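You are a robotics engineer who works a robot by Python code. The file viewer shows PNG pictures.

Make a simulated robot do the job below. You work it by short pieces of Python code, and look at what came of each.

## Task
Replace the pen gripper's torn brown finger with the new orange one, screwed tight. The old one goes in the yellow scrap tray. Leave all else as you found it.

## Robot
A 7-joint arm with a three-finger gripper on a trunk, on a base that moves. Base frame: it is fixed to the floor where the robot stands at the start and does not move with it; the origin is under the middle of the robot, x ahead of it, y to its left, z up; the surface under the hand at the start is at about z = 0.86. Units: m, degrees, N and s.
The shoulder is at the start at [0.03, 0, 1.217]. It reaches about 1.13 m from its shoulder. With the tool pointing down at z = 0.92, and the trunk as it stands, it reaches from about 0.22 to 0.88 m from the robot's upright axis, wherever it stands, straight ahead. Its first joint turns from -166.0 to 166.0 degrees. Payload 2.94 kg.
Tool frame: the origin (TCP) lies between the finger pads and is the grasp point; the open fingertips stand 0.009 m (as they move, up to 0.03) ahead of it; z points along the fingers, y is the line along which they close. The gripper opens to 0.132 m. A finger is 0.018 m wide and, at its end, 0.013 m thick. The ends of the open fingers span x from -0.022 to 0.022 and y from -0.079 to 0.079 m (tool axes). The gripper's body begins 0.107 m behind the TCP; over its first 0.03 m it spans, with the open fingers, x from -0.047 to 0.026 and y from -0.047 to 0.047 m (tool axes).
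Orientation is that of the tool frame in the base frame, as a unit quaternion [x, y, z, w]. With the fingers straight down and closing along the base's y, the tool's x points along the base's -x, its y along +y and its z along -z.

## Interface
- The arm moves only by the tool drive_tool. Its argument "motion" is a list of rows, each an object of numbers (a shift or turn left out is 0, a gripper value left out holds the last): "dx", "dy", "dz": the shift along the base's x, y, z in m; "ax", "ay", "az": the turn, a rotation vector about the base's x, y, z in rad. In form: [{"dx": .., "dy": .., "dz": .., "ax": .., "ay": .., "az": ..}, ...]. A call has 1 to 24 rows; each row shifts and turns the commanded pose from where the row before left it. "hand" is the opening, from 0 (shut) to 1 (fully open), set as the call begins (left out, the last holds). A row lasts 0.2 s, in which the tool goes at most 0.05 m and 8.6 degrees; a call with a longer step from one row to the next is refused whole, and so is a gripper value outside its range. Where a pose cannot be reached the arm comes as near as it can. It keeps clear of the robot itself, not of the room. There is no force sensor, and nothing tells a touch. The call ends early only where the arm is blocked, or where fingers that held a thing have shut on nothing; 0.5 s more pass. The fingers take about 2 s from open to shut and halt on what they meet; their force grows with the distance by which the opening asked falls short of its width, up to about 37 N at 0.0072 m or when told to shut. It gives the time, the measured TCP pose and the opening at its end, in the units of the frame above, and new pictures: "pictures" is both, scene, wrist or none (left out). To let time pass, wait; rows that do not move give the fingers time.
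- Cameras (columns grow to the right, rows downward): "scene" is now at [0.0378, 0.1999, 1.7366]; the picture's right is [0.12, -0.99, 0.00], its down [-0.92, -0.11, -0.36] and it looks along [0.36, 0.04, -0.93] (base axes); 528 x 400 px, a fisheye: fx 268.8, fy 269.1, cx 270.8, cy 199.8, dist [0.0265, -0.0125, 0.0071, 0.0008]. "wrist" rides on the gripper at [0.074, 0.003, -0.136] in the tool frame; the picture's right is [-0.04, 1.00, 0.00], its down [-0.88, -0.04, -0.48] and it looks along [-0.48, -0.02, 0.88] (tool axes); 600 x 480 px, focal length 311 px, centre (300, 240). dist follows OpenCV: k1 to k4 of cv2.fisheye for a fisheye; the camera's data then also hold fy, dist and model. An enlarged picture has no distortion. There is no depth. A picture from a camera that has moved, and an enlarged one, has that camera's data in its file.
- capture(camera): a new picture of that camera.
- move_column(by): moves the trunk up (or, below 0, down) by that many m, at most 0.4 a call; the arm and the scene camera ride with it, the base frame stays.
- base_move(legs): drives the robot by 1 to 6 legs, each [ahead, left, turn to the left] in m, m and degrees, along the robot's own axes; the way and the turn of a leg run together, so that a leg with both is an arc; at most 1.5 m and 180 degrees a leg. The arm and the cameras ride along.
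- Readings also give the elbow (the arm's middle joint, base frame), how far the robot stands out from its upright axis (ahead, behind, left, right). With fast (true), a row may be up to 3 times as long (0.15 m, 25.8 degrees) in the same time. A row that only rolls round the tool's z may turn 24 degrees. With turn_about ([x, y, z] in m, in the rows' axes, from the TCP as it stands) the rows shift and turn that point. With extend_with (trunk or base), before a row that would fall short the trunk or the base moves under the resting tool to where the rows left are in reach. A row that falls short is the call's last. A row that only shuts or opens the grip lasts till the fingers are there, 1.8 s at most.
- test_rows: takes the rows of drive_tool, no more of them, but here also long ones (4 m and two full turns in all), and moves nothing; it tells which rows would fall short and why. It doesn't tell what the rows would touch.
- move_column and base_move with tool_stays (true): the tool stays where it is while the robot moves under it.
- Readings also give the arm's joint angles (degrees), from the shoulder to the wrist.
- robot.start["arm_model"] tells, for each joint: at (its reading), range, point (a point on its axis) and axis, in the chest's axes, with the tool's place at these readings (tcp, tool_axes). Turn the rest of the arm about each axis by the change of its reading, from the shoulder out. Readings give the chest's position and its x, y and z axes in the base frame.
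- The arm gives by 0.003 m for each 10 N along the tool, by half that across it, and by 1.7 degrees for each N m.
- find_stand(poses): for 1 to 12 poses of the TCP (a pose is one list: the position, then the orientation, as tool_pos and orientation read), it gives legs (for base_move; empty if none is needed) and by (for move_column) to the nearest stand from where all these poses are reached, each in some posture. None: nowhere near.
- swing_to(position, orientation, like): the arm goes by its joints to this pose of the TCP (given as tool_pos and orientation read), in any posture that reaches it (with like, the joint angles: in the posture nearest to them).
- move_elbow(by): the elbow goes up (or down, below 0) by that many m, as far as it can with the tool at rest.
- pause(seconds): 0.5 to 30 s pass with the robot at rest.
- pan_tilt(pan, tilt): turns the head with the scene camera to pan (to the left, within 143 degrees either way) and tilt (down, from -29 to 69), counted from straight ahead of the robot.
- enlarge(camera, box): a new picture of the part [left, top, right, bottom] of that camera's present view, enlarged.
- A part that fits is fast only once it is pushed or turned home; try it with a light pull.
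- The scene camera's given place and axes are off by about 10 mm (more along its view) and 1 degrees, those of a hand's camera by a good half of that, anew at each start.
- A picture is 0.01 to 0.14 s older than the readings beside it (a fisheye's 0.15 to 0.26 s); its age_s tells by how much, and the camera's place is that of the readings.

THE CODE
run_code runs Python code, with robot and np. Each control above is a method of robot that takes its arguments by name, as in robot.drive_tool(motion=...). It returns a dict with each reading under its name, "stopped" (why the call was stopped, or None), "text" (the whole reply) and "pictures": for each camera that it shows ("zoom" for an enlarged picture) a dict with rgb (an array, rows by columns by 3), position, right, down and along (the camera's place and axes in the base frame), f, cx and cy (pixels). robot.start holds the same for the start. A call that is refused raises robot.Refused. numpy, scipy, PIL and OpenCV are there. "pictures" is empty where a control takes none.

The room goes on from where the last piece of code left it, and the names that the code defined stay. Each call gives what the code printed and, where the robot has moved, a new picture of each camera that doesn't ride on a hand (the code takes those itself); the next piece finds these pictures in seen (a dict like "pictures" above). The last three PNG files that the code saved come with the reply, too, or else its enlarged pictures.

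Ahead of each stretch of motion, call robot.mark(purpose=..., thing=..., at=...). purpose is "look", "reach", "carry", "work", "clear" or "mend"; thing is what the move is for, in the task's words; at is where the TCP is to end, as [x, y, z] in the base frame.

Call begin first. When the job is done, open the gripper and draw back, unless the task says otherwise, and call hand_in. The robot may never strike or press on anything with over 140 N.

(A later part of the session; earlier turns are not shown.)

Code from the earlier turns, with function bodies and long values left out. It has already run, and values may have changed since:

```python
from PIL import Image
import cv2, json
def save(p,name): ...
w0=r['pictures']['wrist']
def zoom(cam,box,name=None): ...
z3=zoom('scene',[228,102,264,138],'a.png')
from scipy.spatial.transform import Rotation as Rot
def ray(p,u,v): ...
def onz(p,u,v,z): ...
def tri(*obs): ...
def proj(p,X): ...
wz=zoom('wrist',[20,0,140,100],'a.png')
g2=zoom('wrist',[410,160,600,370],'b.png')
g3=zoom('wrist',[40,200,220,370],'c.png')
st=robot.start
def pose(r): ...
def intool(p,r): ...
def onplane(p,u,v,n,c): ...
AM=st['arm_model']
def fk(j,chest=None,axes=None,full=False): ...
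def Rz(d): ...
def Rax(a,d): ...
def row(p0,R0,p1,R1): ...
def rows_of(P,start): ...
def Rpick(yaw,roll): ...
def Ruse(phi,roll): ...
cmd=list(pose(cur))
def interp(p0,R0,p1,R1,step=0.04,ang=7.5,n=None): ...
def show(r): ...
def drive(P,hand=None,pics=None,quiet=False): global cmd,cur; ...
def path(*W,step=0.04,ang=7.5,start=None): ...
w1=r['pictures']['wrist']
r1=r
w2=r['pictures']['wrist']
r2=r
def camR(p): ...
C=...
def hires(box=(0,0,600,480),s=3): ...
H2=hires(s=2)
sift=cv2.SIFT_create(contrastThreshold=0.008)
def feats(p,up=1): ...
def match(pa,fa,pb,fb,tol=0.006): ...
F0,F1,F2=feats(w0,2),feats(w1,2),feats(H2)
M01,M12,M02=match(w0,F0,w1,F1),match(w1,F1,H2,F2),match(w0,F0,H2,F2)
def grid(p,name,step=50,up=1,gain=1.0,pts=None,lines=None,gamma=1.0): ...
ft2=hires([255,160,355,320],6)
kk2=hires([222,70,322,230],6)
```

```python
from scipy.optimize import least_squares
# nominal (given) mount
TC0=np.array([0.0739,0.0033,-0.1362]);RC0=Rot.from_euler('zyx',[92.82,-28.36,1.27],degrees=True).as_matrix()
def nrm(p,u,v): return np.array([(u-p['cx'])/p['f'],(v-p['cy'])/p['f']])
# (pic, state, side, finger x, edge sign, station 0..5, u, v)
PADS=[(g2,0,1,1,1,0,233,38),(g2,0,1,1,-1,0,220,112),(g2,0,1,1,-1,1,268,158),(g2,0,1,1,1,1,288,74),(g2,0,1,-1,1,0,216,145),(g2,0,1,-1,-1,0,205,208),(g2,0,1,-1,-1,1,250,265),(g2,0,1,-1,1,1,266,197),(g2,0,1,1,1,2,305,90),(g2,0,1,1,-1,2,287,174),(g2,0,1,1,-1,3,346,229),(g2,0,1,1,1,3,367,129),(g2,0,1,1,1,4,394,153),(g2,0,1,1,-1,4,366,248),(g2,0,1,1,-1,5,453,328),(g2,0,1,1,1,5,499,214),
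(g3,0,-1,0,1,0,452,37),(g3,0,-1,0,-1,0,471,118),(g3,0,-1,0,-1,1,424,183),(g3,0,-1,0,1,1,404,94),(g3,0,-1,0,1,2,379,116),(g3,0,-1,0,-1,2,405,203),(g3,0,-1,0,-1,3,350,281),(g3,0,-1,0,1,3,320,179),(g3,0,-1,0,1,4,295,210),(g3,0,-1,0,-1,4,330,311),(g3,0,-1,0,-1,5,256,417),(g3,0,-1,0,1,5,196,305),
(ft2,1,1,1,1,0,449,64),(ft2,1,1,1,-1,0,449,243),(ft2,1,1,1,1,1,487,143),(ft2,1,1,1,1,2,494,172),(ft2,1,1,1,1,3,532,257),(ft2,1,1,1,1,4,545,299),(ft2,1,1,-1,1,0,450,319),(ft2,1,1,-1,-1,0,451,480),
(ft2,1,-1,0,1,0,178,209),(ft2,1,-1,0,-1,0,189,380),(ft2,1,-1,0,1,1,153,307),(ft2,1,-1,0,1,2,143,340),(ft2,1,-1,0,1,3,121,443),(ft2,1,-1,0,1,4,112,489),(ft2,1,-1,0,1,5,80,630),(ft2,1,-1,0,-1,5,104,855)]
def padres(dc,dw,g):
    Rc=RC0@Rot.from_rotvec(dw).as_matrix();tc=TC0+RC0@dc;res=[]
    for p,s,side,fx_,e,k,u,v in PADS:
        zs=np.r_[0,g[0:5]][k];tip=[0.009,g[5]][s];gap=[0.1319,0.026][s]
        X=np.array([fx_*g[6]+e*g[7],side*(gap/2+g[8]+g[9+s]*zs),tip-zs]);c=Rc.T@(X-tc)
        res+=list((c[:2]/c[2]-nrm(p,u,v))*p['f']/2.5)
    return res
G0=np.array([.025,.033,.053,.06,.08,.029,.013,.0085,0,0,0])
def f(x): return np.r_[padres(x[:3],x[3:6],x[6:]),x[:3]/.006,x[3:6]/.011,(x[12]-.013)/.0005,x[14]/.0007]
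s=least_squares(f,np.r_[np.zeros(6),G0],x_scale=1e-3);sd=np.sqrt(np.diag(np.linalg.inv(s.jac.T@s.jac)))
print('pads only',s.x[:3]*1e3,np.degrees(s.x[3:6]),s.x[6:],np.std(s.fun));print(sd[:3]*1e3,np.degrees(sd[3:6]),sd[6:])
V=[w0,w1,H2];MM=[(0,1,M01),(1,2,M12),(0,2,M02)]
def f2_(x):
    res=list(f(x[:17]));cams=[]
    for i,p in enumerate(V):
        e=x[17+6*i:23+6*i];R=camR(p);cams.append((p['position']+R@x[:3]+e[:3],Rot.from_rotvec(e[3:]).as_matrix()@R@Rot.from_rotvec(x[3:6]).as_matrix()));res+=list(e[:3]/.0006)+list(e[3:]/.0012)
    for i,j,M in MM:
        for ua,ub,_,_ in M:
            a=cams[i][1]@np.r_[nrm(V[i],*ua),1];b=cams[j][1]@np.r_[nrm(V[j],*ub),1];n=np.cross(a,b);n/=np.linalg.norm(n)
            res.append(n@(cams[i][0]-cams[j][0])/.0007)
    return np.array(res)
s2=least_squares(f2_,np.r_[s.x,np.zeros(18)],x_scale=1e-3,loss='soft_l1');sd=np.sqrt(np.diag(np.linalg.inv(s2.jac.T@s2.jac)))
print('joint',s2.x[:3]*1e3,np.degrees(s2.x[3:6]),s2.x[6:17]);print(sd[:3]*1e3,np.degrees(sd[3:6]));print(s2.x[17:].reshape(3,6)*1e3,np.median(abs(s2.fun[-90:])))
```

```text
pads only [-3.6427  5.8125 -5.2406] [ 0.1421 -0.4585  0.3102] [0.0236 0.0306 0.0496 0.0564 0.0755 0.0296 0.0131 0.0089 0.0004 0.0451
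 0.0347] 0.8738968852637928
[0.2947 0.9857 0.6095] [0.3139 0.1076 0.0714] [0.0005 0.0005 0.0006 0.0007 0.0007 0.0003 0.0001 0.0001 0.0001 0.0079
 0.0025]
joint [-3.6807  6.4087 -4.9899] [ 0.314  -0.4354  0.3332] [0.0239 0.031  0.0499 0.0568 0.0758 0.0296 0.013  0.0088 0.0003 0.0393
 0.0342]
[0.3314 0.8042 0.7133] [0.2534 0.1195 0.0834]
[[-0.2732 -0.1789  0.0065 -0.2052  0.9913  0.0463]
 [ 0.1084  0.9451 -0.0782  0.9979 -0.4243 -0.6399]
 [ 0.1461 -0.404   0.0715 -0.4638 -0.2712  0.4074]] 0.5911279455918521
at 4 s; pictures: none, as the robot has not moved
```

```python
DC,DW=s2.x[:3].copy(),s2.x[3:6].copy()
def fix(p):
    R=camR(p);q=dict(p);q['position']=p['position']+R@DC;R2=R@Rot.from_rotvec(DW).as_matrix()
    q['right'],q['down'],q['along']=R2.T;return q
def toolpose(p):
    R=camR(p)@RC0.T;return p['position']-R@TC0,R
def tcam(p):
    q=dict(p);q['position']=TC0+RC0@DC;q['right'],q['down'],q['along']=(RC0@Rot.from_rotvec(DW).as_matrix()).T;return q
A,B=fix(wz),fix(kk2)
for n,a,b in [('5',(300,176),(382,554)),('key end top',(299,382),(401,841)),('rib far-left',(354,382),(472,809)),('rib near-left',(354,339),(470,756)),('rib near-right',(143,268),(175,741)),('rib far-right',(143,305),(178,794)),('plate far-left',(386,427),(500,845)),('plate far-right',(166,349),(199,828))]:
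    print(n,tri((A,*a),(B,*b)))
for n,a,b in [('blue end',(272,56),(1156,170)),('red end',(231,98),(996,343)),('green end',(99,154),(623,559))]: print(n,tri((fix(w0),*a),(fix(H2),*b)))
def crop(p,box,s):
    x0,y0,x1,y1=box;q=dict(p);q['rgb']=cv2.resize(np.asarray(p['rgb'])[y0:y1,x0:x1].astype(np.uint8),None,fx=s,fy=s,interpolation=cv2.INTER_CUBIC)
    q['f']=p['f']*s;q['cx']=(p['cx']-x0)*s;q['cy']=(p['cy']-y0)*s;return q
c1=crop(w1,(40,185,110,240),10);save(c1,'a.png')
```

```text
5 (array([ 0.4054, -0.1835,  0.8787]), [0.0003, 0.0003])
key end top (array([ 0.449 , -0.2014,  0.8783]), [0.0, 0.0])
rib far-left (array([ 0.4495, -0.1899,  0.8733]), [0.0003, 0.0003])
rib near-left (array([ 0.4402, -0.185 ,  0.8761]), [0.0, 0.0])
rib near-right (array([ 0.4216, -0.235 ,  0.8711]), [0.0004, 0.0004])
rib far-right (array([ 0.4298, -0.2382,  0.8723]), [0.0, 0.0])
plate far-left (array([ 0.4604, -0.1927,  0.8614]), [0.0001, 0.0001])
plate far-right (array([ 0.4392, -0.2441,  0.8614]), [0.0001, 0.0001])
blue end (array([0.4359, 0.0358, 0.8667]), [0.0, 0.0])
red end (array([ 0.4796, -0.0212,  0.8676]), [0.0, 0.0])
green end (array([ 0.5426, -0.2224,  0.8595]), [0.0001, 0.0001])
at 4 s; pictures: a.png
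```

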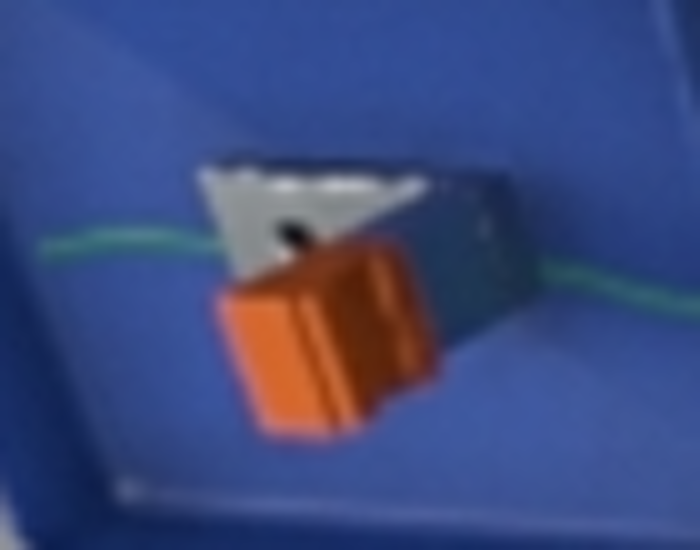

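```python
def keyfrom(B,l0,l1,s0,s1,z):
    a0,a1,b0,b1=[onz(B,*u,z) for u in(l0,l1,s0,s1)];a=(a1-a0)/np.linalg.norm(a1-a0)
    c=a0+a*((b0+b1)/2-a0)@a if False else a0+a*(((b0+b1)/2-a0)@a)
    print('corner',c,'yaw',np.degrees(np.arctan2(a[1],a[0])),'short yaw',np.degrees(np.arctan2(*(b0-b1)[[1,0]])),'long',np.linalg.norm(a1-c),'short',np.linalg.norm(b0-c))
    return c-[0,0,.0025],np.degrees(np.arctan2(a[1],a[0]))
KC,KY=keyfrom(B,(368,300),(401,841),(146,240),(300,237),0.8785)
GL,GZ=0.044,0.0226
Rk=Rpick(KY,30.5);pk=KC+Rz(KY)@[GL,0,0]-Rk[:,2]*GZ;print(pk)
robot.mark(purpose='reach',thing='hex key',at=pk.tolist())
r=drive(path((pk-Rk[:,2]*0.035,Rk),step=0.025,ang=5),hand=0.014/0.132,pics='wrist');r3=r
w3=r['pictures']['wrist'];save(w3,'a.png');print(toolpose(w3)[0]-cmd[0])
kk3=hires([225,90,425,250],6);grid(kk3,'b.png',gamma=0.7,lines=None)
H3=hires(s=2)
```

```text
corner [ 0.3639 -0.1657  0.8785] yaw -22.72105854441332 short yaw -112.57115332104603 long 0.092225858945817 short 0.03314036599761597
[ 0.4089 -0.1721  0.8955]
t 5.2 pos [0.416, -0.1582, 0.9273] gap 0.0143 J [4.5, 6.7, 50.5, 99.9, -45.0, 42.7, 57.3] stop None
   err mm [ 0.2176 -2.4673  1.6702] deg [ 0.1836 -0.1579 -0.0881]
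[ 0.0003 -0.0032  0.0005]
at 5 s; pictures: scene, a.png, b.png
```

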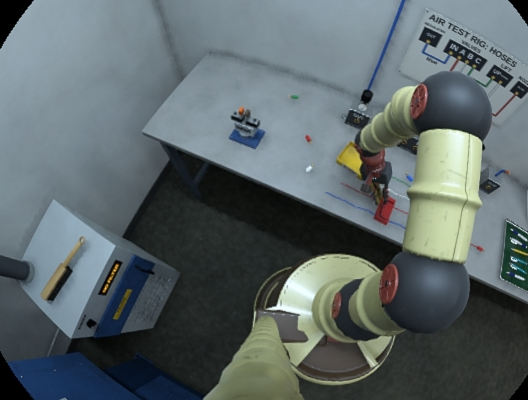

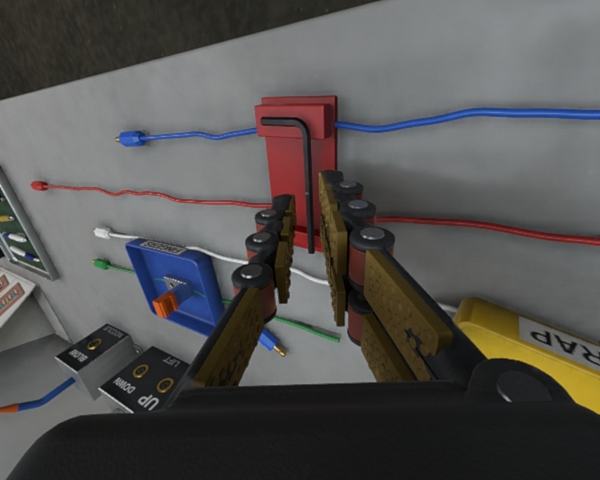

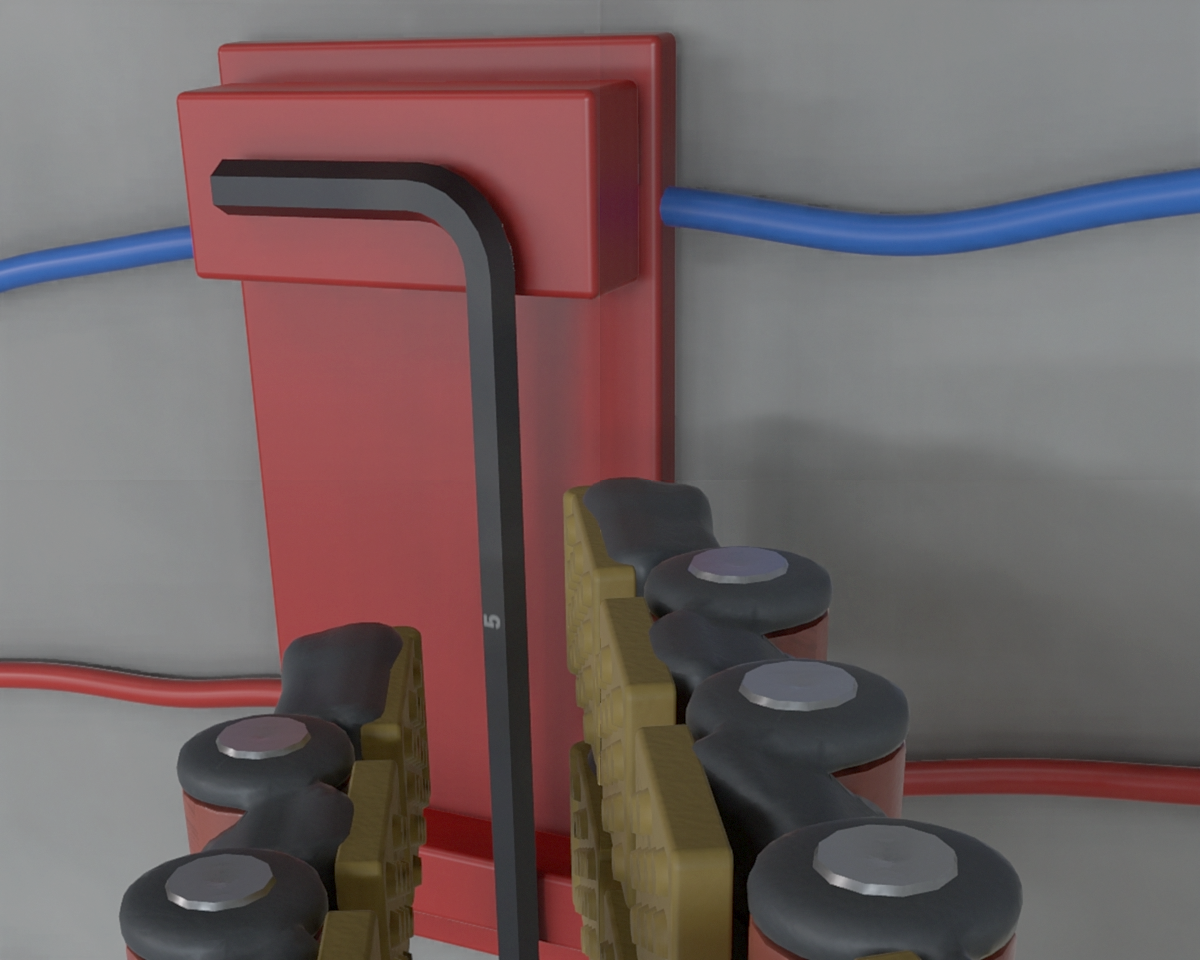

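```python
Cc=fix(kk3)
print('5',tri((A,300,176),(B,382,554),(Cc,492,621)),tri((B,382,554),(Cc,492,621)),tri((A,300,176),(Cc,492,621)))
for n,b,c in [('short tip',(146,240),(212,190)),('rib NL',(443,162),(591,95)),('rib FL',(447,306),(592,296)),('rib NR',(105,170),(179,96)),('plate NL',(476,123),(657,37)),('plate NR',(119,134),(220,45))]:
    print(n,tri((B,*b),(Cc,*c)))
KC3,KY3=keyfrom(Cc,(480,300),(508,950),(212,190),(410,194),0.8785)
# vertical edge of the rib
for z in (0.8635,0.8615,0.8595): print(z,onz(Cc,637,277,z),onz(Cc,594,297,0.8735))
t3,R3=toolpose(w3);print(t3, R3.T@(KC3+Rz(KY3)@[GL,0,0]-t3))
n3=zoom('wrist',[120,255,220,335],'a.png')
F3=feats(H3);M23=match(fix(H2),F2,fix(H3),F3);M13=match(fix(w1),F1,fix(H3),F3);print(len(M23),len(M13),np.sort([m[2][2] for m in M23]),[m[3] for m in M23])
```

```text
5 (array([ 0.4053, -0.1832,  0.8799]), [0.0005, 0.0005, 0.0006]) (array([ 0.4046, -0.1813,  0.8835]), [0.0001, 0.0001]) (array([ 0.4054, -0.1847,  0.878 ]), [0.0004, 0.0004])
short tip (array([ 0.3517, -0.1944,  0.883 ]), [0.0002, 0.0002])
rib NL (array([ 0.3603, -0.1508,  0.8798]), [0.0002, 0.0002])
rib FL (array([ 0.3772, -0.1582,  0.8796]), [0.0001, 0.0001])
rib NR (array([ 0.3406, -0.1981,  0.8771]), [0.0003, 0.0003])
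plate NL (array([ 0.3573, -0.1468,  0.8706]), [0.0002, 0.0002])
plate NR (array([ 0.336 , -0.1983,  0.8664]), [0.0002, 0.0002])
corner [ 0.3639 -0.1673  0.8785] yaw -22.70092651317058 short yaw -112.46521807127883 long 0.08719842857152574 short 0.033175489088684534
0.8635 [ 0.3772 -0.1613  0.8635] [ 0.3774 -0.1614  0.8735]
0.8615 [ 0.3772 -0.1623  0.8615] [ 0.3774 -0.1614  0.8735]
0.8595 [ 0.3772 -0.1633  0.8595] [ 0.3774 -0.1614  0.8735]
[ 0.4161 -0.1589  0.9261] [0.0009 0.0014 0.0574]
131 14 [0.828  0.8562 0.8573 0.8579 0.8579 0.8584 0.8587 0.8588 0.8589 0.8591
 0.8602 0.8607 0.861  0.8613 0.8616 0.8616 0.8617 0.8619 0.8619 0.8621
 0.8632 0.8632 0.8636 0.8638 0.8641 0.8641 0.8641 0.8643 0.8649 0.8652
 0.8653 0.8656 0.8658 0.8661 0.8664 0.8664 0.8665 0.8665 0.8665 0.8666
 0.8667 0.867  0.8673 0.8673 0.8675 0.8675 0.8676 0.8676 0.8676 0.8678
 0.8678 0.8678 0.8679 0.8679 0.8681 0.8684 0.8685 0.8686 0.8686 0.8689
 0.8693 0.8694 0.8695 0.8695 0.8696 0.8697 0.8698 0.8699 0.87   0.8705
 0.8705 0.8705 0.8706 0.871  0.8714 0.8717 0.8718 0.8721 0.8721 0.8724
 0.8737 0.8742 0.8758 0.876  0.8765 0.8765 0.8767 0.877  0.8772 0.8773
 0.8773 0.879  0.8791 0.8792 0.8814 0.8821 0.8821 0.8827 0.8832 0.8841
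 0.889  0.8917 0.8929 0.8944 0.8949 0.8975 0.9006 0.9032 0.9034 0.9041
 0.9042 0.9064 0.907  0.9072 0.9073 0.9075 0.9102 0.923  0.9245 0.9245
 0.9246 0.9249 0.9253 0.9277 0.929  0.9312 0.9312 0.9324 0.9326 0.9365
 0.9379] [0.0002, 0.0, 0.0001, 0.0001, 0.0001, 0.0003, 0.0001, 0.0001, 0.0001, 0.0004, 0.0002, 0.0002, 0.0002, 0.0, 0.0001, 0.0, 0.0, 0.0001, 0.0002, 0.0002, 0.0001, 0.0001, 0.0001, 0.0001, 0.0, 0.0004, 0.0013, 0.0017, 0.0004, 0.0004, 0.0002, 0.0001, 0.001, 0.0007, 0.0002, 0.0007, 0.0002, 0.0002, 0.0001, 0.0001, 0.004, 0.0001, 0.0004, 0.0, 0.0004, 0.0006, 0.0003, 0.0003, 0.0008, 0.0001, 0.0014, 0.0003, 0.0002, 0.0002, 0.0003, 0.0001, 0.0003, 0.0017, 0.0003, 0.0007, 0.0002, 0.0004, 0.0001, 0.0001, 0.0001, 0.0005, 0.0003, 0.0003, 0.0001, 0.0002, 0.0003, 0.0004, 0.0, 0.0004, 0.0002, 0.0004, 0.0004, 0.0002, 0.0, 0.0009, 0.0006, 0.0004, 0.0002, 0.0014, 0.0001, 0.0003, 0.0002, 0.0006, 0.0006, 0.0004, 0.0003, 0.0003, 0.0, 0.0052, 0.0002, 0.0017, 0.0001, 0.0058, 0.0047, 0.0059, 0.0003, 0.0013, 0.0001, 0.0001, 0.0002, 0.0002, 0.0002, 0.0002, 0.0001, 0.0004, 0.0001, 0.0002, 0.0048, 0.0038, 0.0011, 0.0008, 0.0009, 0.0008, 0.0011, 0.001, 0.001, 0.0009, 0.0009, 0.0011, 0.0011, 0.0009, 0.0007, 0.0007, 0.0008, 0.0008, 0.0009]
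at 5 s; pictures: a.png
```

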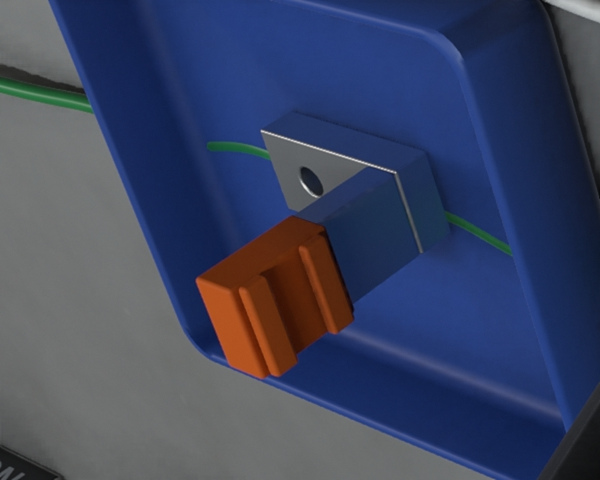

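```python
V=[w0,w1,H2,H3]
M23=[m for m in M23 if m[3]<0.002];M13=[m for m in M13 if m[3]<0.002]
MM=[(0,1,M01),(1,2,M12),(2,3,M23),(1,3,M13)]
# landmarks: (height group, [(view, pic, u, v)])
LM=[(0,[(0,wz,300,176),(2,kk2,382,554),(3,kk3,492,621)]),(0,[(0,wz,299,382),(2,kk2,401,841)]),(0,[(2,kk2,146,240),(3,kk3,212,190)]),
(1,[(0,wz,354,382),(2,kk2,472,809)]),(1,[(0,wz,354,339),(2,kk2,470,756)]),(1,[(0,wz,143,268),(2,kk2,175,741)]),(1,[(0,wz,143,305),(2,kk2,178,794)]),
(1,[(2,kk2,443,162),(3,kk3,591,95)]),(1,[(2,kk2,447,306),(3,kk3,592,296)]),(1,[(2,kk2,105,170),(3,kk3,179,96)]),
(2,[(0,wz,386,427),(2,kk2,500,845)]),(2,[(0,wz,166,349),(2,kk2,199,828)]),(2,[(2,kk2,476,123),(3,kk3,657,37)]),(2,[(2,kk2,119,134),(3,kk3,220,45)]),
(3,[(0,w0,272,56),(1,w1,388,85.5),(2,H2,1156,170)]),(3,[(0,w0,231,98),(1,w1,347,139),(2,H2,996,343)]),(3,[(0,w0,99,154),(2,H2,623,559),(3,w3,340,339)])]
X0=np.array([tri(*[(fix(p),u,v) for _,p,u,v in o])[0][:2] for _,o in LM]).ravel()
def cams_of(x):
    out=[]
    for i,p in enumerate(V):
        e=x[17+6*i:23+6*i];R=camR(p);out.append((p['position']+R@x[:3]+e[:3],Rot.from_rotvec(e[3:]).as_matrix()@R@Rot.from_rotvec(x[3:6]).as_matrix()))
    return out
def f3_(x):
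    res=list(f(x[:17]));cams=cams_of(x);n=17+6*len(V)
    res+=list((x[17:n].reshape(-1,6)/[.001,.001,.001,.002,.002,.002]).ravel())
    for i,j,M in MM:
        a=np.array([np.r_[nrm(V[i],*m[0]),1] for m in M])@cams[i][1].T;b=np.array([np.r_[nrm(V[j],*m[1]),1] for m in M])@cams[j][1].T
        t=cams[i][0]-cams[j][0];nn=np.cross(t,a);nn/=np.linalg.norm(nn,axis=1)[:,None]
        res+=list((nn*b).sum(1)/np.linalg.norm(b,axis=1)/.0018)
    for k,(g,o) in enumerate(LM):
        X=np.r_[x[n+4+2*k:n+6+2*k],x[n+g]]
        for i,p,u,v in o:
            c=cams[i][1].T@(X-cams[i][0]);res+=list((c[:2]/c[2]-nrm(p,u,v))*p['f']/(1.2 if p['f']>1000 else .6))
    return np.array(res)
s3=least_squares(f3_,np.r_[s2.x[:17],np.zeros(24),.8785,.8735,.8625,.861,X0],x_scale=1e-3,loss='soft_l1');sd=np.sqrt(np.diag(np.linalg.inv(s3.jac.T@s3.jac)))
x=s3.x;print(x[:3]*1e3,np.degrees(x[3:6]),x[6:17]);print(sd[:3]*1e3,np.degrees(sd[3:6]));print(x[17:41].reshape(4,6)*1e3);print('heights',x[41:45],sd[41:45],np.median(abs(s3.fun)))
c=cams_of(x)[3];X5=np.r_[x[45:47],x[41]];Xc=c[1].T@(X5-c[0]);print('5 in tool',TC0+RC0@x[:3]+RC0@Rot.from_rotvec(x[3:6]).as_matrix()@Xc,'old',R3.T@(onz(Cc,492,621,.8785)-t3))
```

```text
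[-3.5095  5.7976 -5.0717] [ 0.1154 -0.4974  0.3347] [0.0237 0.0308 0.0496 0.0565 0.0755 0.0295 0.013  0.0088 0.0003 0.0437
 0.0347]
[0.3332 0.5954 0.6972] [0.184  0.1207 0.0819]
[[-0.0692 -0.1641  0.2901 -0.7937  2.1834 -0.0811]
 [-0.1214  0.6132 -0.0137  1.4233 -0.4489 -0.8659]
 [-0.1119 -0.7494 -0.9547 -1.9599 -0.5359  1.1106]
 [ 0.3154  0.246   0.4704 -0.0668 -0.4108 -0.1672]]
heights [0.8801 0.8748 0.8636 0.864 ] [0.0021 0.0021 0.0022 0.0022] 0.41035217548833386
5 in tool [ 0.0003 -0.0001  0.0541] old [-0.     -0.0001  0.0553]
at 5 s; pictures: none, as the robot has not moved
```

```python
DC,DW=s3.x[:3].copy(),s3.x[3:6].copy()
cmd=[t3.copy(),Rk.copy()]
pk=t3+Rk@np.array([0.001,0.0012,0.0567-0.023]);print(pk)
robot.mark(purpose='reach',thing='hex key',at=pk.tolist())
r=drive(path((pk-Rk[:,2]*0.006,Rk,0.015),(pk,Rk,0.003)),pics='wrist');r4=r
kk4=hires([225,70,425,230],6);grid(kk4,'a.png',gamma=0.7);print(toolpose(kk4)[0]-cmd[0])
```

```text
[ 0.409  -0.1733  0.8965]
t 6.3 pos [0.4093, -0.1716, 0.8975] gap 0.0143 J [6.3, 8.8, 53.2, 98.3, -48.8, 40.1, 60.1] stop None
   err mm [0.3102 1.7245 1.0098] deg [ 0.2054 -0.0495 -0.1176]
[0.0007 0.0017 0.0011]
at 6 s; pictures: scene, a.png
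```

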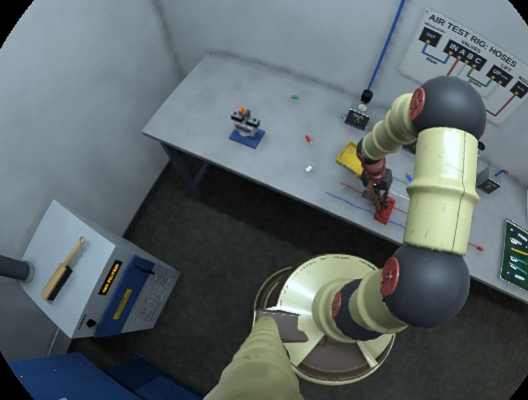

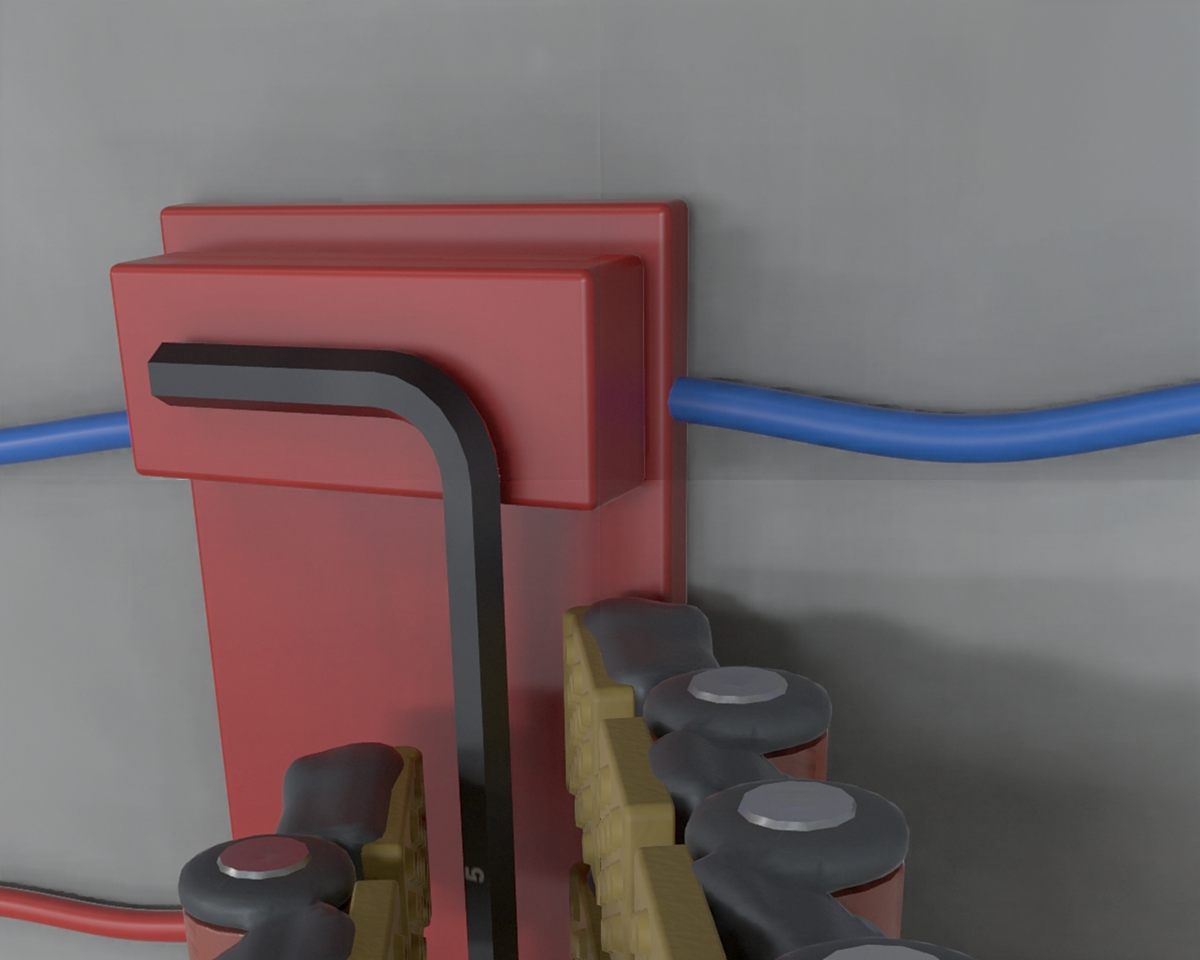

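```python
n=45;P3=np.array([np.r_[s3.x[n+2*k:n+2+2*k],s3.x[41+g]] for k,(g,o) in enumerate(LM)])
obs={0:(475,875),2:(150,378),7:(586,278),8:(591,508),9:(112,268),12:(663,203),13:(162,209)}
def pnp(p,X,uv,t0,R0):
    def g(x):
        c=(np.array(X)-(t0+x[:3]))@(Rot.from_rotvec(x[3:]).as_matrix()@R0);return np.r_[((c[:,:2]/c[:,2:]-np.array([nrm(p,*u) for u in uv]))*p['f']).ravel(),x[3:]/.002]
    s=least_squares(g,np.zeros(6),x_scale=1e-3);return t0+s.x[:3],Rot.from_rotvec(s.x[3:]).as_matrix()@R0,s
D=fix(kk4);t,R,s_=pnp(D,[P3[k] for k in obs],list(obs.values()),D['position'],camR(D));print(s_.x*1e3,s_.fun)
T=tcam(kk4);ctr=P3[0]-[0,0,.0025];print('key centre in tool',T['position']+camR(T)@R.T@(ctr-t))
print('plate below lower finger corner',[(t+R@camR(T).T@(np.array([0,y,.0295])-T['position']))[2]-s3.x[43] for y in(.007,.0155,.02)])
s4=zoom('scene',[362,178,406,222],'a.png')
```

```text
[-0.5001  0.6298 -0.254  -1.9716 -1.6524 -1.0563] [-0.7551 -1.3303 -0.8405  1.1848  1.3031 -2.374  -2.1816 -0.8897 -0.5205
  1.0789  2.9445  2.521  -0.301  -0.0731 -0.9858 -0.8262 -0.5282]
key centre in tool [-0.0014 -0.0012  0.0238]
plate below lower finger corner [np.float64(0.005022597631457737), np.float64(0.0007008865899376104), np.float64(-0.0015870780791022998)]
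at 6 s; pictures: a.png
```

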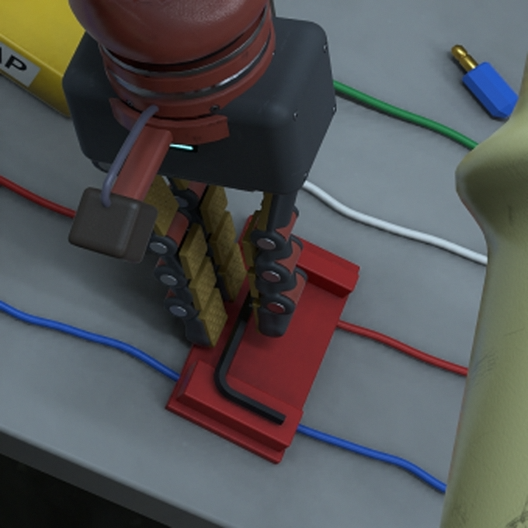

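```python
p=cmd[0]+Rk@np.array([0,-0.0010,0.0010])
r=drive([(p,Rk)]*4,hand=0,pics='wrist');r5=r
kk5=hires([225,70,425,230],6);grid(kk5,'a.png',gamma=0.7)
KEYPICK=(cmd[0].copy(),Rk.copy(),toolpose(kk5),r['joint angles'])
robot.mark(purpose='carry',thing='hex key',at=[0.60,0.27,1.07])
r=drive(path((p+[0,0,0.012],Rk,0.006),(p+[0.02,0.03,0.12],Rk,0.03)),pics='wrist');r6=r
kk6=hires([225,70,425,310],6);grid(kk6,'b.png',gamma=0.7)
```

```text
t 8.0 pos [0.4069, -0.1739, 0.898] gap 0.0055 J [6.5, 8.6, 53.4, 98.4, -49.0, 40.0, 60.1] stop None
   err mm [-1.561   0.6874  1.8639] deg [ 0.1187  0.0807 -0.1412]
t 9.8 pos [0.4273, -0.1413, 1.0179] gap 0.0055 J [2.3, 0.1, 43.3, 103.2, -37.3, 51.4, 48.9] stop None
   err mm [-1.161   3.2874  1.7639] deg [ 0.1187  0.0807 -0.1412]
at 10 s; pictures: scene, a.png, b.png
```

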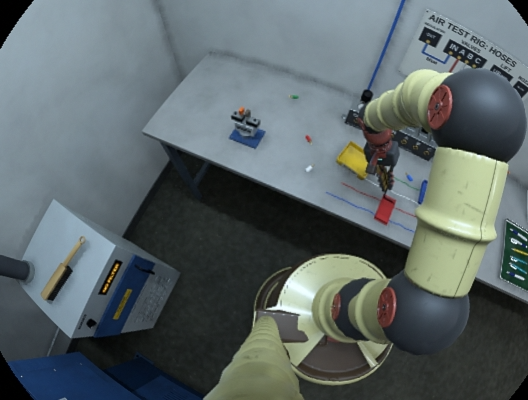

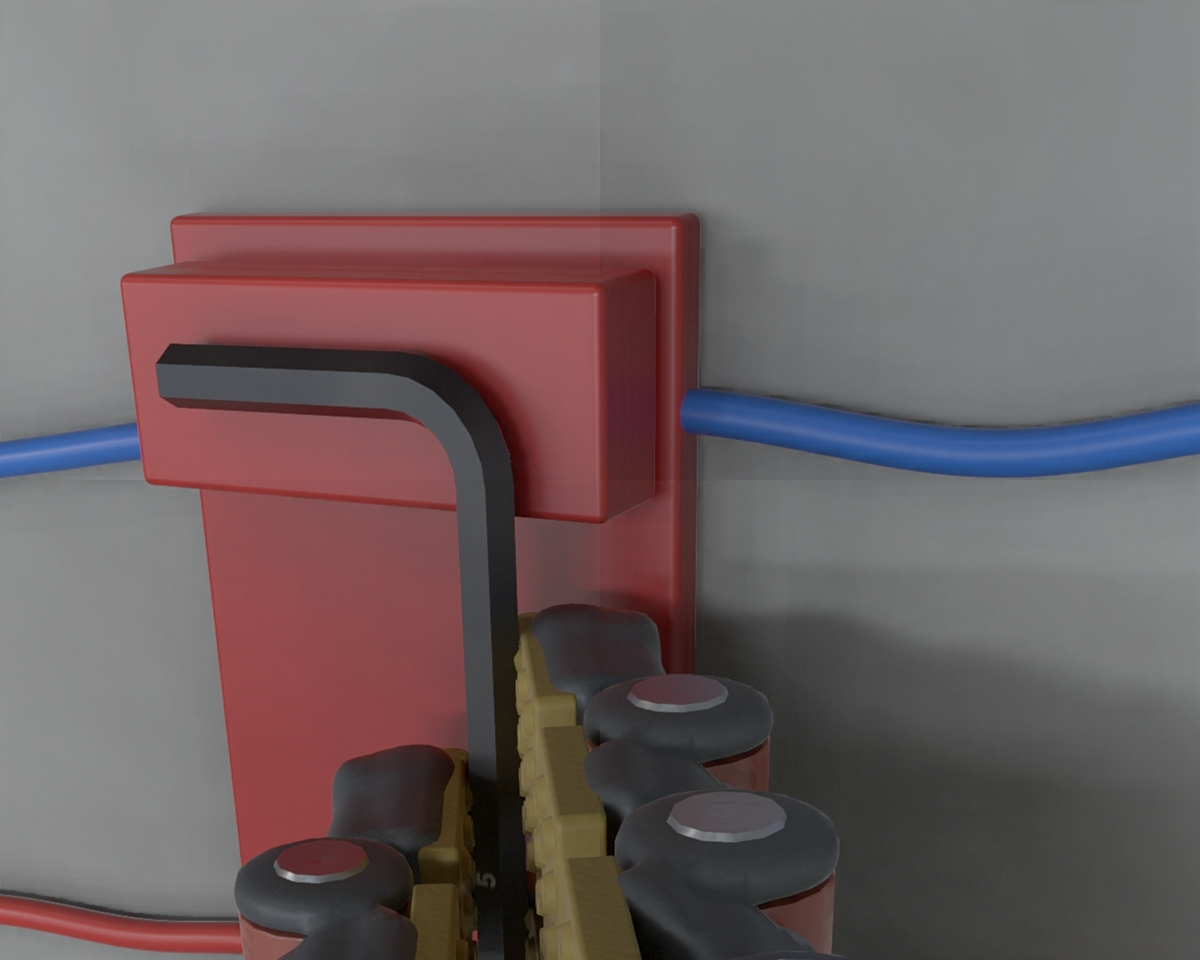

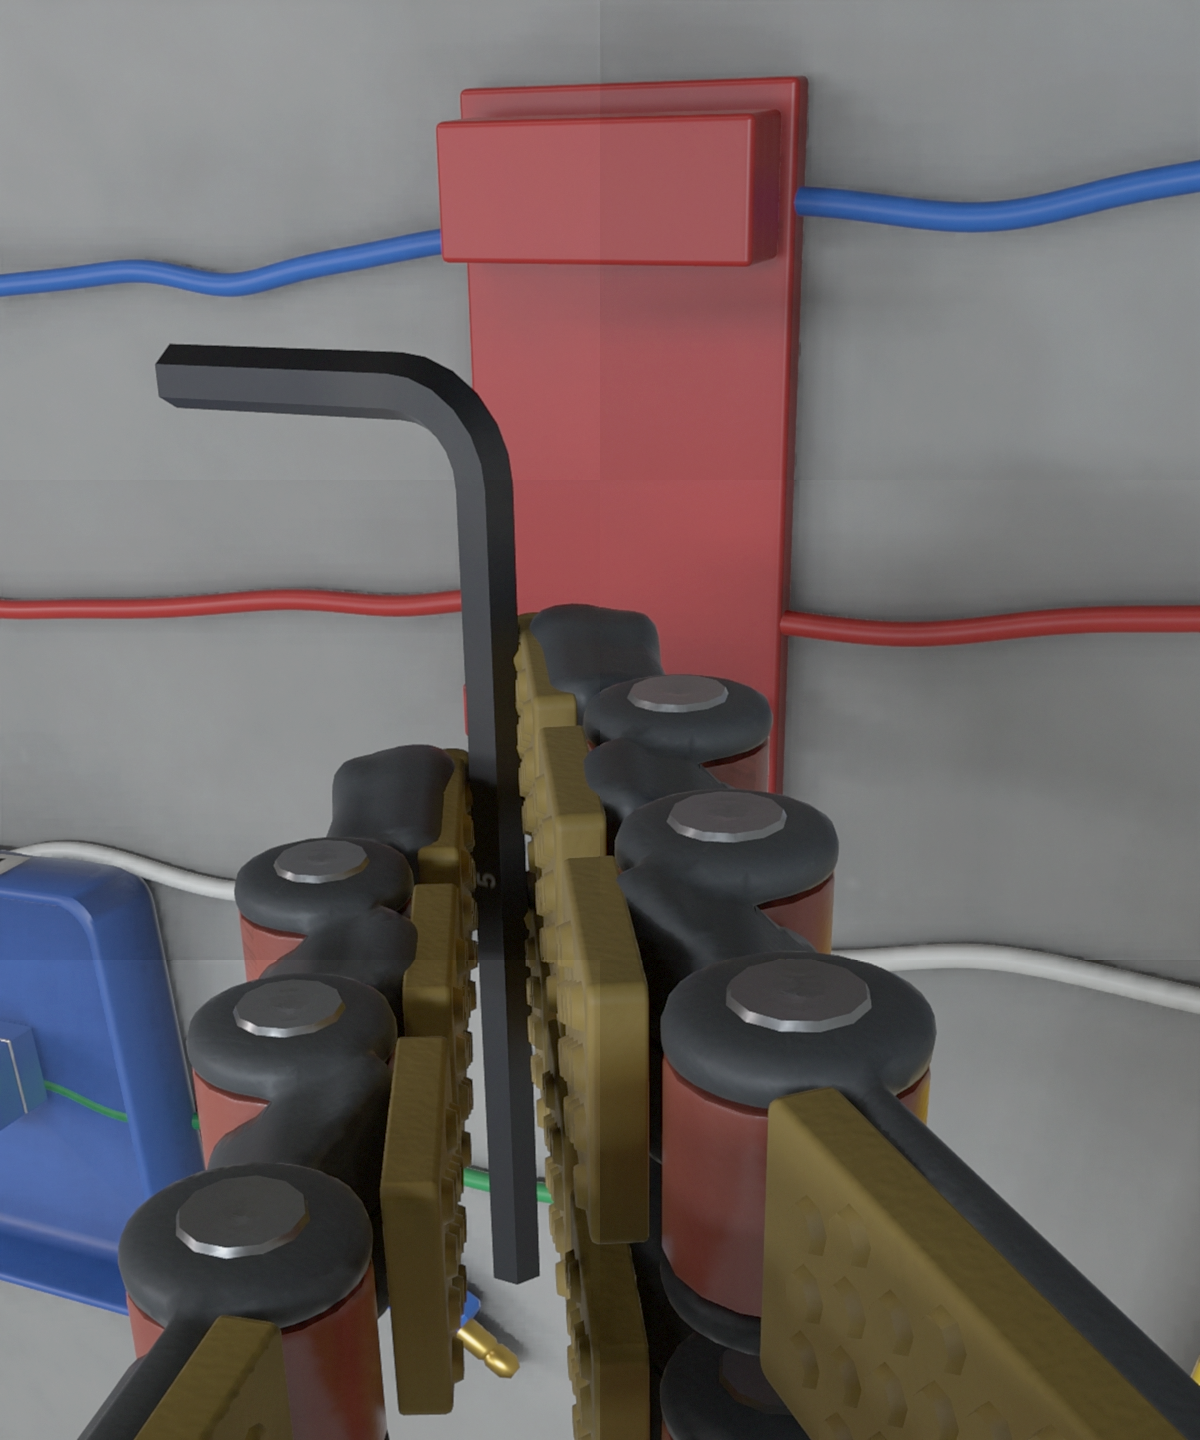

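```python
# key frame: x=a (long arm), y=-s, z=n ; short leg along -y
HC=0.0025/np.cos(np.pi/6);LS,LL=0.033,0.092
KP=np.array([[-HC,-LS,0],[-HC/2,-LS,.0025],[HC/2,-LS,.0025],[HC,-LS,0],[LL,-HC/2,.0025],[LL,HC/2,.0025],[LL,HC,0],[LL/2,0,.0025]])
KU=[(170,344),(156,363),(159,396),(176,407),(494,1279),(518,1284),(539,1276),(486,881)]
KE=[([0,-HC/2,.0025],[1,0,0],(461,600)),([0,HC/2,.0025],[1,0,0],(489,600)),([0,HC,0],[1,0,0],(517,600)),([-HC,0,0],[0,1,0],(370,351)),([HC,0,0],[0,1,0],(370,417))]
T=tcam(kk6);RK0=Rpick(0,30).T
def kres(x):
    R=Rot.from_rotvec(x[3:6]).as_matrix()@RK0;res=[]
    for X,u in zip(KP,KU): res+=list(proj(T,x[:3]+R@(X*[1+x[6]*(X[0]>.01),1+x[7]*(X[1]<-.01),1]))-u)
    for X,d,u in KE:
        a=proj(T,x[:3]+R@X);b=proj(T,x[:3]+R@(np.array(X)+0.02*np.array(d)));e=(b-a)/np.linalg.norm(b-a);res.append(e[0]*(u[1]-a[1])-e[1]*(u[0]-a[0]))
    return np.r_[res,x[6]/.004,x[7]/.004]
s_=least_squares(kres,[.044,0,.023,0,0,0,0,0],x_scale=1e-3);print(s_.x[:3],np.degrees(s_.x[3:6]),s_.x[6:],s_.fun,np.sqrt(np.diag(np.linalg.inv(s_.jac.T@s_.jac))))
KT,KR=s_.x[:3].copy(),Rot.from_rotvec(s_.x[3:6]).as_matrix()@RK0
TIP=KT+KR@[0,-LS,0];print('tip',TIP)
def keypose(tip,phi):
    R=Rz(phi)@Rax([1,0,0],90)@KR.T;return np.array(tip)-R@TIP,R
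LIM=np.array(AM['range'])
def ik(p,R,j0,dz=0,j3=None,base=(0,0)):
    ch=np.array(r2['chest position'])+[base[0],base[1],dz]
    def g(j):
        P,T_=fk(j,ch,r2['chest axes']);return np.r_[(P-p)*1000,np.degrees(Rot.from_matrix(T_@R.T).as_rotvec())*5,(j-j0)*0.01,0 if j3 is None else (j[2]-j3)*.1]
    s=least_squares(g,np.clip(j0,LIM[:,0]+.1,LIM[:,1]-.1),bounds=(LIM[:,0],LIM[:,1]));return s.x,np.linalg.norm(s.fun[:6])
for dz in (0,0.15,0.25):
    print('dz',dz)
    for seq in ([-64,-94,-124,-154,-184,-214],[-34,-4,26]):
        j=np.array([-27,0,45,110,0,-35,-90.])
        for phi in seq:
            j,e=ik(*keypose([.62,.32,.985],phi),j,dz);print(phi,j.round(0),round(e,1))
```

```text
[0.0432 0.0001 0.0257] [ 1.1678 -2.1357  0.1801] [-0.0016  0.0027] [-0.126   0.8493 -0.4251  1.4874  0.2148  0.6446  0.846   1.5182 -0.9296
 -1.3405 -1.1628  0.0823  0.3523 -0.6523  1.507   3.3656  0.0828  0.0786
 -0.7012  3.5573  2.2487 -0.3886  0.6787] [0.0001 0.0001 0.0006 0.0074 0.0044 0.0012 0.0038 0.0039]
tip [ 0.0426 -0.0288  0.0416]
dz 0
-64 [ -28.  -26.   95.   71. -164.   21. -104.] 32.9
-94 [ -41.  -12.   81.   78. -115.   41. -124.] 0.0
-124 [ -50.    7.   68.   66.  -77.   63. -133.] 0.0
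-154 [ -51.   31.   53.   47.  -54.   87. -134.] 0.0
-184 [ -46.   58.   31.   27.  -39.  112. -130.] 0.0
-214 [ -40.   77.  -11.   48.  -21.  115. -110.] 55.2
-34 [ -9.   9.  57.  84. 110.  45. -56.] 0.0
-4 [ -6.  28.  44.  67.  75.  64. -43.] 0.0
26 [ -9.  50.  29.  46.  56.  88. -39.] 0.0
dz 0.15
-64 [ -30.    1.   95.   61. -164.   37. -101.] 44.6
-94 [ -41.    8.   88.   63. -126.   47. -109.] 0.0
-124 [ -50.   25.   72.   54.  -82.   61. -122.] 0.0
-154 [ -51.   47.   53.   38.  -55.   82. -127.] 0.0
-184 [ -46.   76.   25.   20.  -38.  108. -126.] 0.0
-214 [ -40.   95.  -11.   32.  -20.  115. -109.] 48.4
-34 [ -9.  26.  62.  72. 120.  50. -70.] 0.0
-4 [ -6.  44.  46.  58.  80.  62. -53.] 0.0
26 [ -9.  66.  27.  38.  56.  84. -44.] 0.0
dz 0.25
-64 [ -31.   20.   95.   47. -164.   43. -100.] 48.5
-94 [ -41.   25.   89.   49. -129.   50. -104.] 0.0
-124 [ -50.   40.   72.   43.  -84.   61. -117.] 0.0
-154 [ -51.   62.   50.   29.  -55.   81. -125.] 0.0
-184 [ -46.  101.    4.   15.  -38.  109. -127.] 0.0
-214 [ -40.  107.  -11.   19.  -20.  115. -109.] 61.7
-34 [ -9.  58.  27.  89. -52. -57.  96.] 0.0
-4 [ -6.  69.  16.  73. -95. -61. 117.] 0.0
26 [  -9.   88.    2.   46. -124.  -82.  132.] 0.0
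at 10 s; pictures: none, as the robot has not moved
```

```python
p,R=keypose([.60,.295,1.06],-110)
j,e=ik(p,R,np.array([-45,15,60,85,60,-50,65.]),0.17);print(j,e)
robot.mark(purpose='carry',thing='hex key',at=p.tolist())
r=robot.move_column(by=0.17);show(r)
r=robot.swing_to(position=p.tolist(),orientation=Rot.from_matrix(R).as_quat().tolist(),like=j.tolist());show(r);cur=r;cmd=[p,R];print(r['text'])
w7=robot.capture(camera='wrist')['pictures']['wrist'];save(w7,'a.png');r7=r;print(toolpose(w7)[0]-p)
```

```text
[-46.8037  16.3249  60.4152  85.2881  75.0238 -54.8836  71.0528] 0.0004891176567840089
t 12.4 pos [0.4267, -0.1399, 1.1867] gap 0.0055 J [2.2, 0.4, 42.7, 103.8, -37.4, 51.2, 49.2] stop None
t 17.1 pos [0.565, 0.2599, 1.1045] gap 0.0055 J [-46.8, 21.5, 49.5, 95.0, 71.8, -56.0, 76.2] stop None
time: 17.1
tool_pos: [0.565, 0.2599, 1.1045]
orientation: [0.697, 0.504, 0.305, 0.407]
finger_gap: 0.0055
joint angles: [-46.8, 21.5, 49.5, 95.0, 71.8, -56.0, 76.2]
elbow: [0.2403, 0.2238, 1.6284]
trunk travel left (down, up): [-0.45, 0.09]
robot x, y, heading: [0.0004, 0.001, -0.1]
stands out: [0.601, 0.297, 0.395, 0.27]
chest position: [0.0053, 0.005, 1.3855]
chest axes: [[1.0, 0.0, -0.0037], [0.0, 1.0, -0.0038], [0.0037, 0.0038, 1.0]]
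head pan, tilt: [6.9, 68.4]
[ 0.0014 -0.0003  0.0001]
at 17 s; pictures: scene, a.png
```

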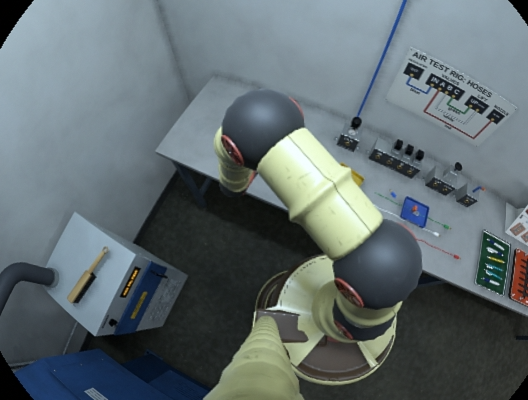

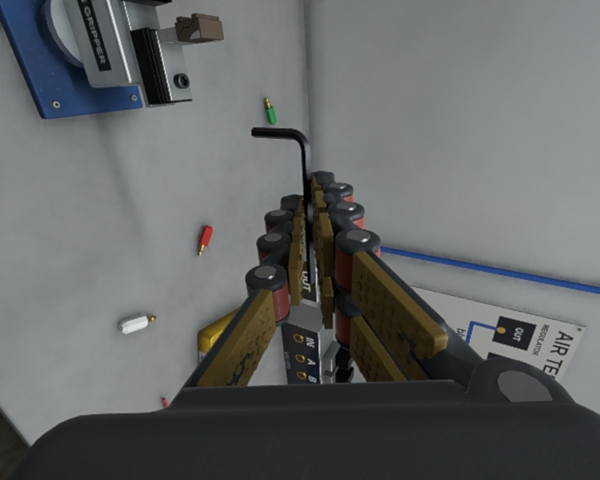

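```python
G7=hires([35,0,235,160],6);grid(G7,'a.png',gamma=0.7)
S7=zoom('wrist',[160,64,204,99]);grid(S7,'b.png',gamma=0.55);print(S7['f'],S7['cx'],S7['cy'])
H7=hires(s=2)
```

```text
4241.2 1909.1 2401.4
at 17 s; pictures: a.png, b.png
```

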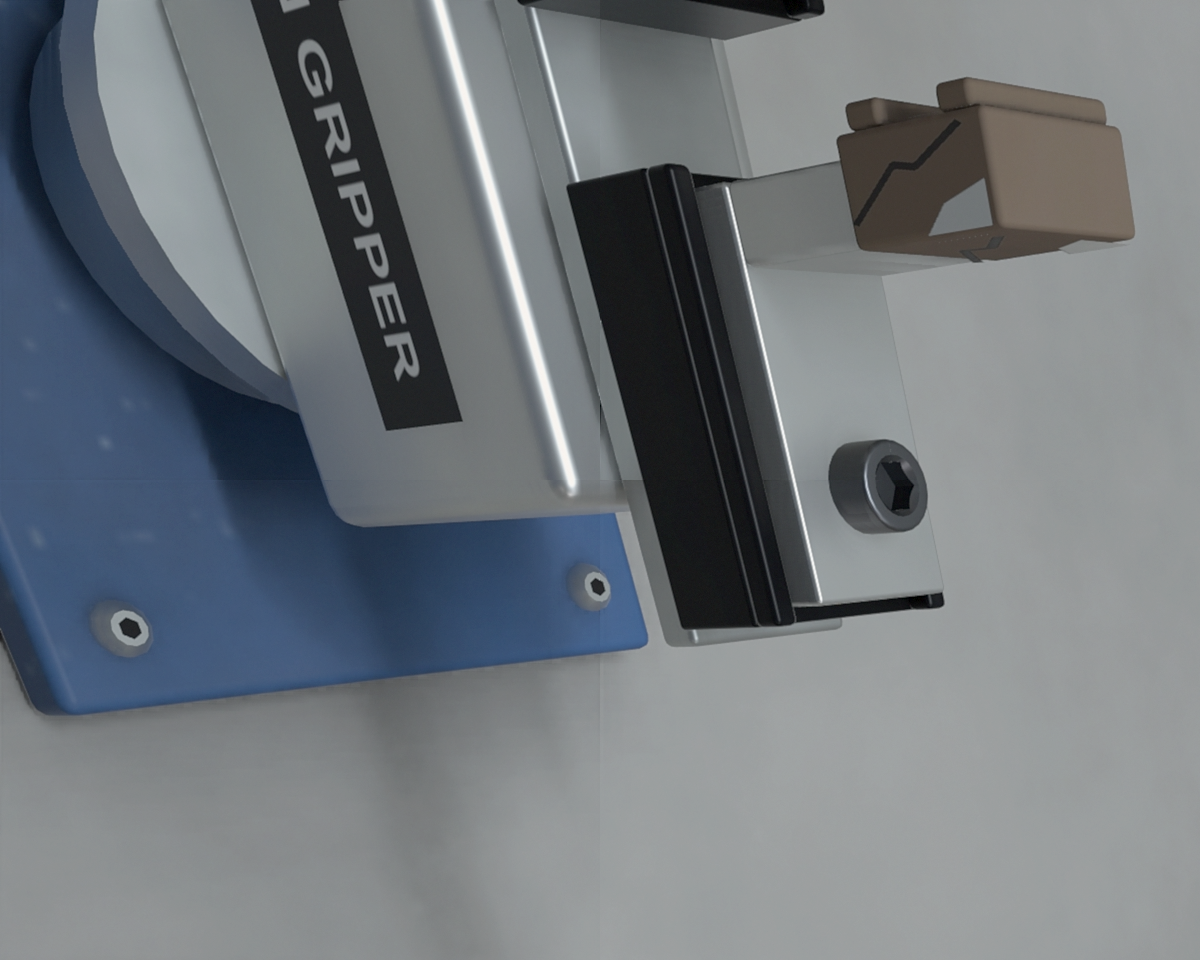

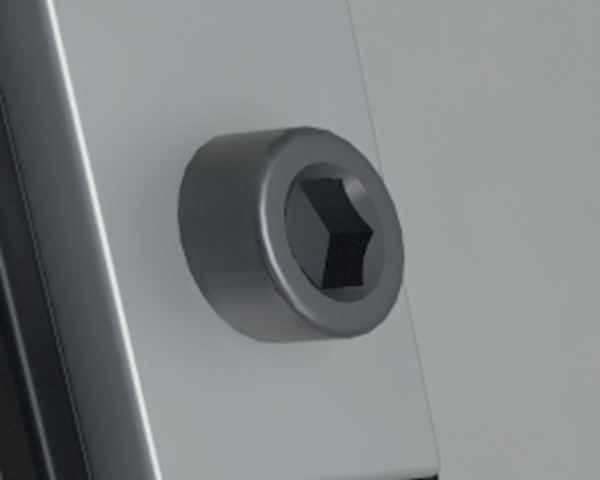

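```python
E7=fix(S7);G=fix(G7)
print(tri((E7,335,232),(z3,337,269)))
print('plate bolts',tri((G,130,628),(z3,333,464)),tri((G,597,586),(z3,394,362)),tri((G,130,628),(fix(g2),323,35)))
for z in (0.97,0.975,0.98,0.985,0.99):
    c=onz(E7,335,232,z);rad=[np.linalg.norm(onz(E7,*u,z-0.0005)[:2]-c[:2])*1e3 for u in[(302,126),(352,338),(403,250)]]
    cs=[onz(E7,*u,z-0.0005)-c for u in[(341,179),(373,231),(362,286)]]
    a,b,d=onz(G,725,184,z-.006),onz(G,820,602,z-.006),onz(G,943,590,z-.006)
    print(z,c,np.round(rad,2),[(round(np.degrees(np.arctan2(v[1],v[0])),1),round(np.linalg.norm(v[:2])*1e3,2)) for v in cs],'foot',np.linalg.norm(a-b),np.linalg.norm(d-b),np.degrees(np.arctan2(*(a-b)[[1,0]])))
```

```text
(array([0.6064, 0.3215, 1.0108]), [0.0045, 0.0045])
plate bolts (array([0.5864, 0.3224, 0.8868]), [0.008, 0.008]) (array([0.6419, 0.3015, 0.8987]), [0.0063, 0.0063]) (array([0.5989, 0.3156, 0.8728]), [0.0011, 0.0011])
0.97 [0.6482 0.3105 0.97  ] [5.24 5.28 5.25] [(np.float64(38.8), np.float64(3.09)), (np.float64(-19.0), np.float64(3.22)), (np.float64(-78.0), np.float64(3.17))] foot 0.04409689543168594 0.020624396806173177 71.44449157986986
0.975 [0.6438 0.3119 0.975 ] [5.11 5.15 5.13] [(np.float64(38.6), np.float64(3.02)), (np.float64(-19.0), np.float64(3.15)), (np.float64(-77.8), np.float64(3.09))] foot 0.04305077556552504 0.02013511993043607 71.44449157986993
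0.98 [0.6394 0.3132 0.98  ] [4.98 5.02 5.01] [(np.float64(38.5), np.float64(2.95)), (np.float64(-19.0), np.float64(3.08)), (np.float64(-77.6), np.float64(3.02))] foot 0.04200465569936423 0.019645843054699026 71.44449157986988
0.985 [0.635  0.3146 0.985 ] [4.85 4.9  4.89] [(np.float64(38.3), np.float64(2.88)), (np.float64(-19.0), np.float64(3.02)), (np.float64(-77.4), np.float64(2.95))] foot 0.040958535833203434 0.01915656617896178 71.44449157987
0.99 [0.6306 0.3159 0.99  ] [4.72 4.77 4.78] [(np.float64(38.1), np.float64(2.81)), (np.float64(-18.9), np.float64(2.95)), (np.float64(-77.2), np.float64(2.88))] foot 0.03991241596704257 0.01866728930322465 71.44449157986993
at 17 s; pictures: none, as the robot has not moved
```

```python
SC=np.array([0.640,0.313,0.979])
def arc(tip0,phi0,tip1,phi1,ang=7.5):
    n=int(max(1,np.ceil(abs(phi1-phi0)/ang-1e-9)));tip0,tip1=np.array(tip0),np.array(tip1)
    return [keypose(tip0+(tip1-tip0)*k/n,phi0+(phi1-phi0)*k/n) for k in range(1,n+1)]
for seq in([-139,-160,-180,-199],[-139,-110,-80,-50,-20,0,25]):
    print(robot.test_rows(motion=rows_of([keypose(SC,f_) for f_ in seq],cmd))['text'])
P=arc([.60,.295,1.06],-110,SC+[0,0,.015],-139,5)
robot.mark(purpose='carry',thing='hex key to the screw',at=P[-1][0].tolist())
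r=drive(P+[P[-1]],pics='wrist');r8=r;w8=r['pictures']['wrist'];print(toolpose(w8)[0]-cmd[0])
G8=hires([130,0,330,240],6);grid(G8,'a.png',gamma=0.7)
H8=hires(s=2);save(w8,'b.png')
```

```text
would fall short: row 4 (row 4: joint 6 at its end (1 is at the shoulder); short by 0.007 m and 8.0 degrees; no clear posture reaches the last pose from here; it does with the base 0.071 m ahead and 0.071 to the left; it does with the tool turned by [29.0, -9.0, 0.0] degrees about the base axes; with extend_with the robot looks for a place from which the rows are in reach)
every row is in reach
t 19.0 pos [0.5926, 0.2986, 1.039] gap 0.0055 J [-49.4, 46.7, 36.2, 70.9, 108.4, -66.5, 62.8] stop None
   err mm [-0.2652 -1.4223  0.3883] deg [0.1469 0.2745 0.235 ]
[ 0.0004 -0.0012  0.0006]
at 19 s; pictures: scene, a.png, b.png
```

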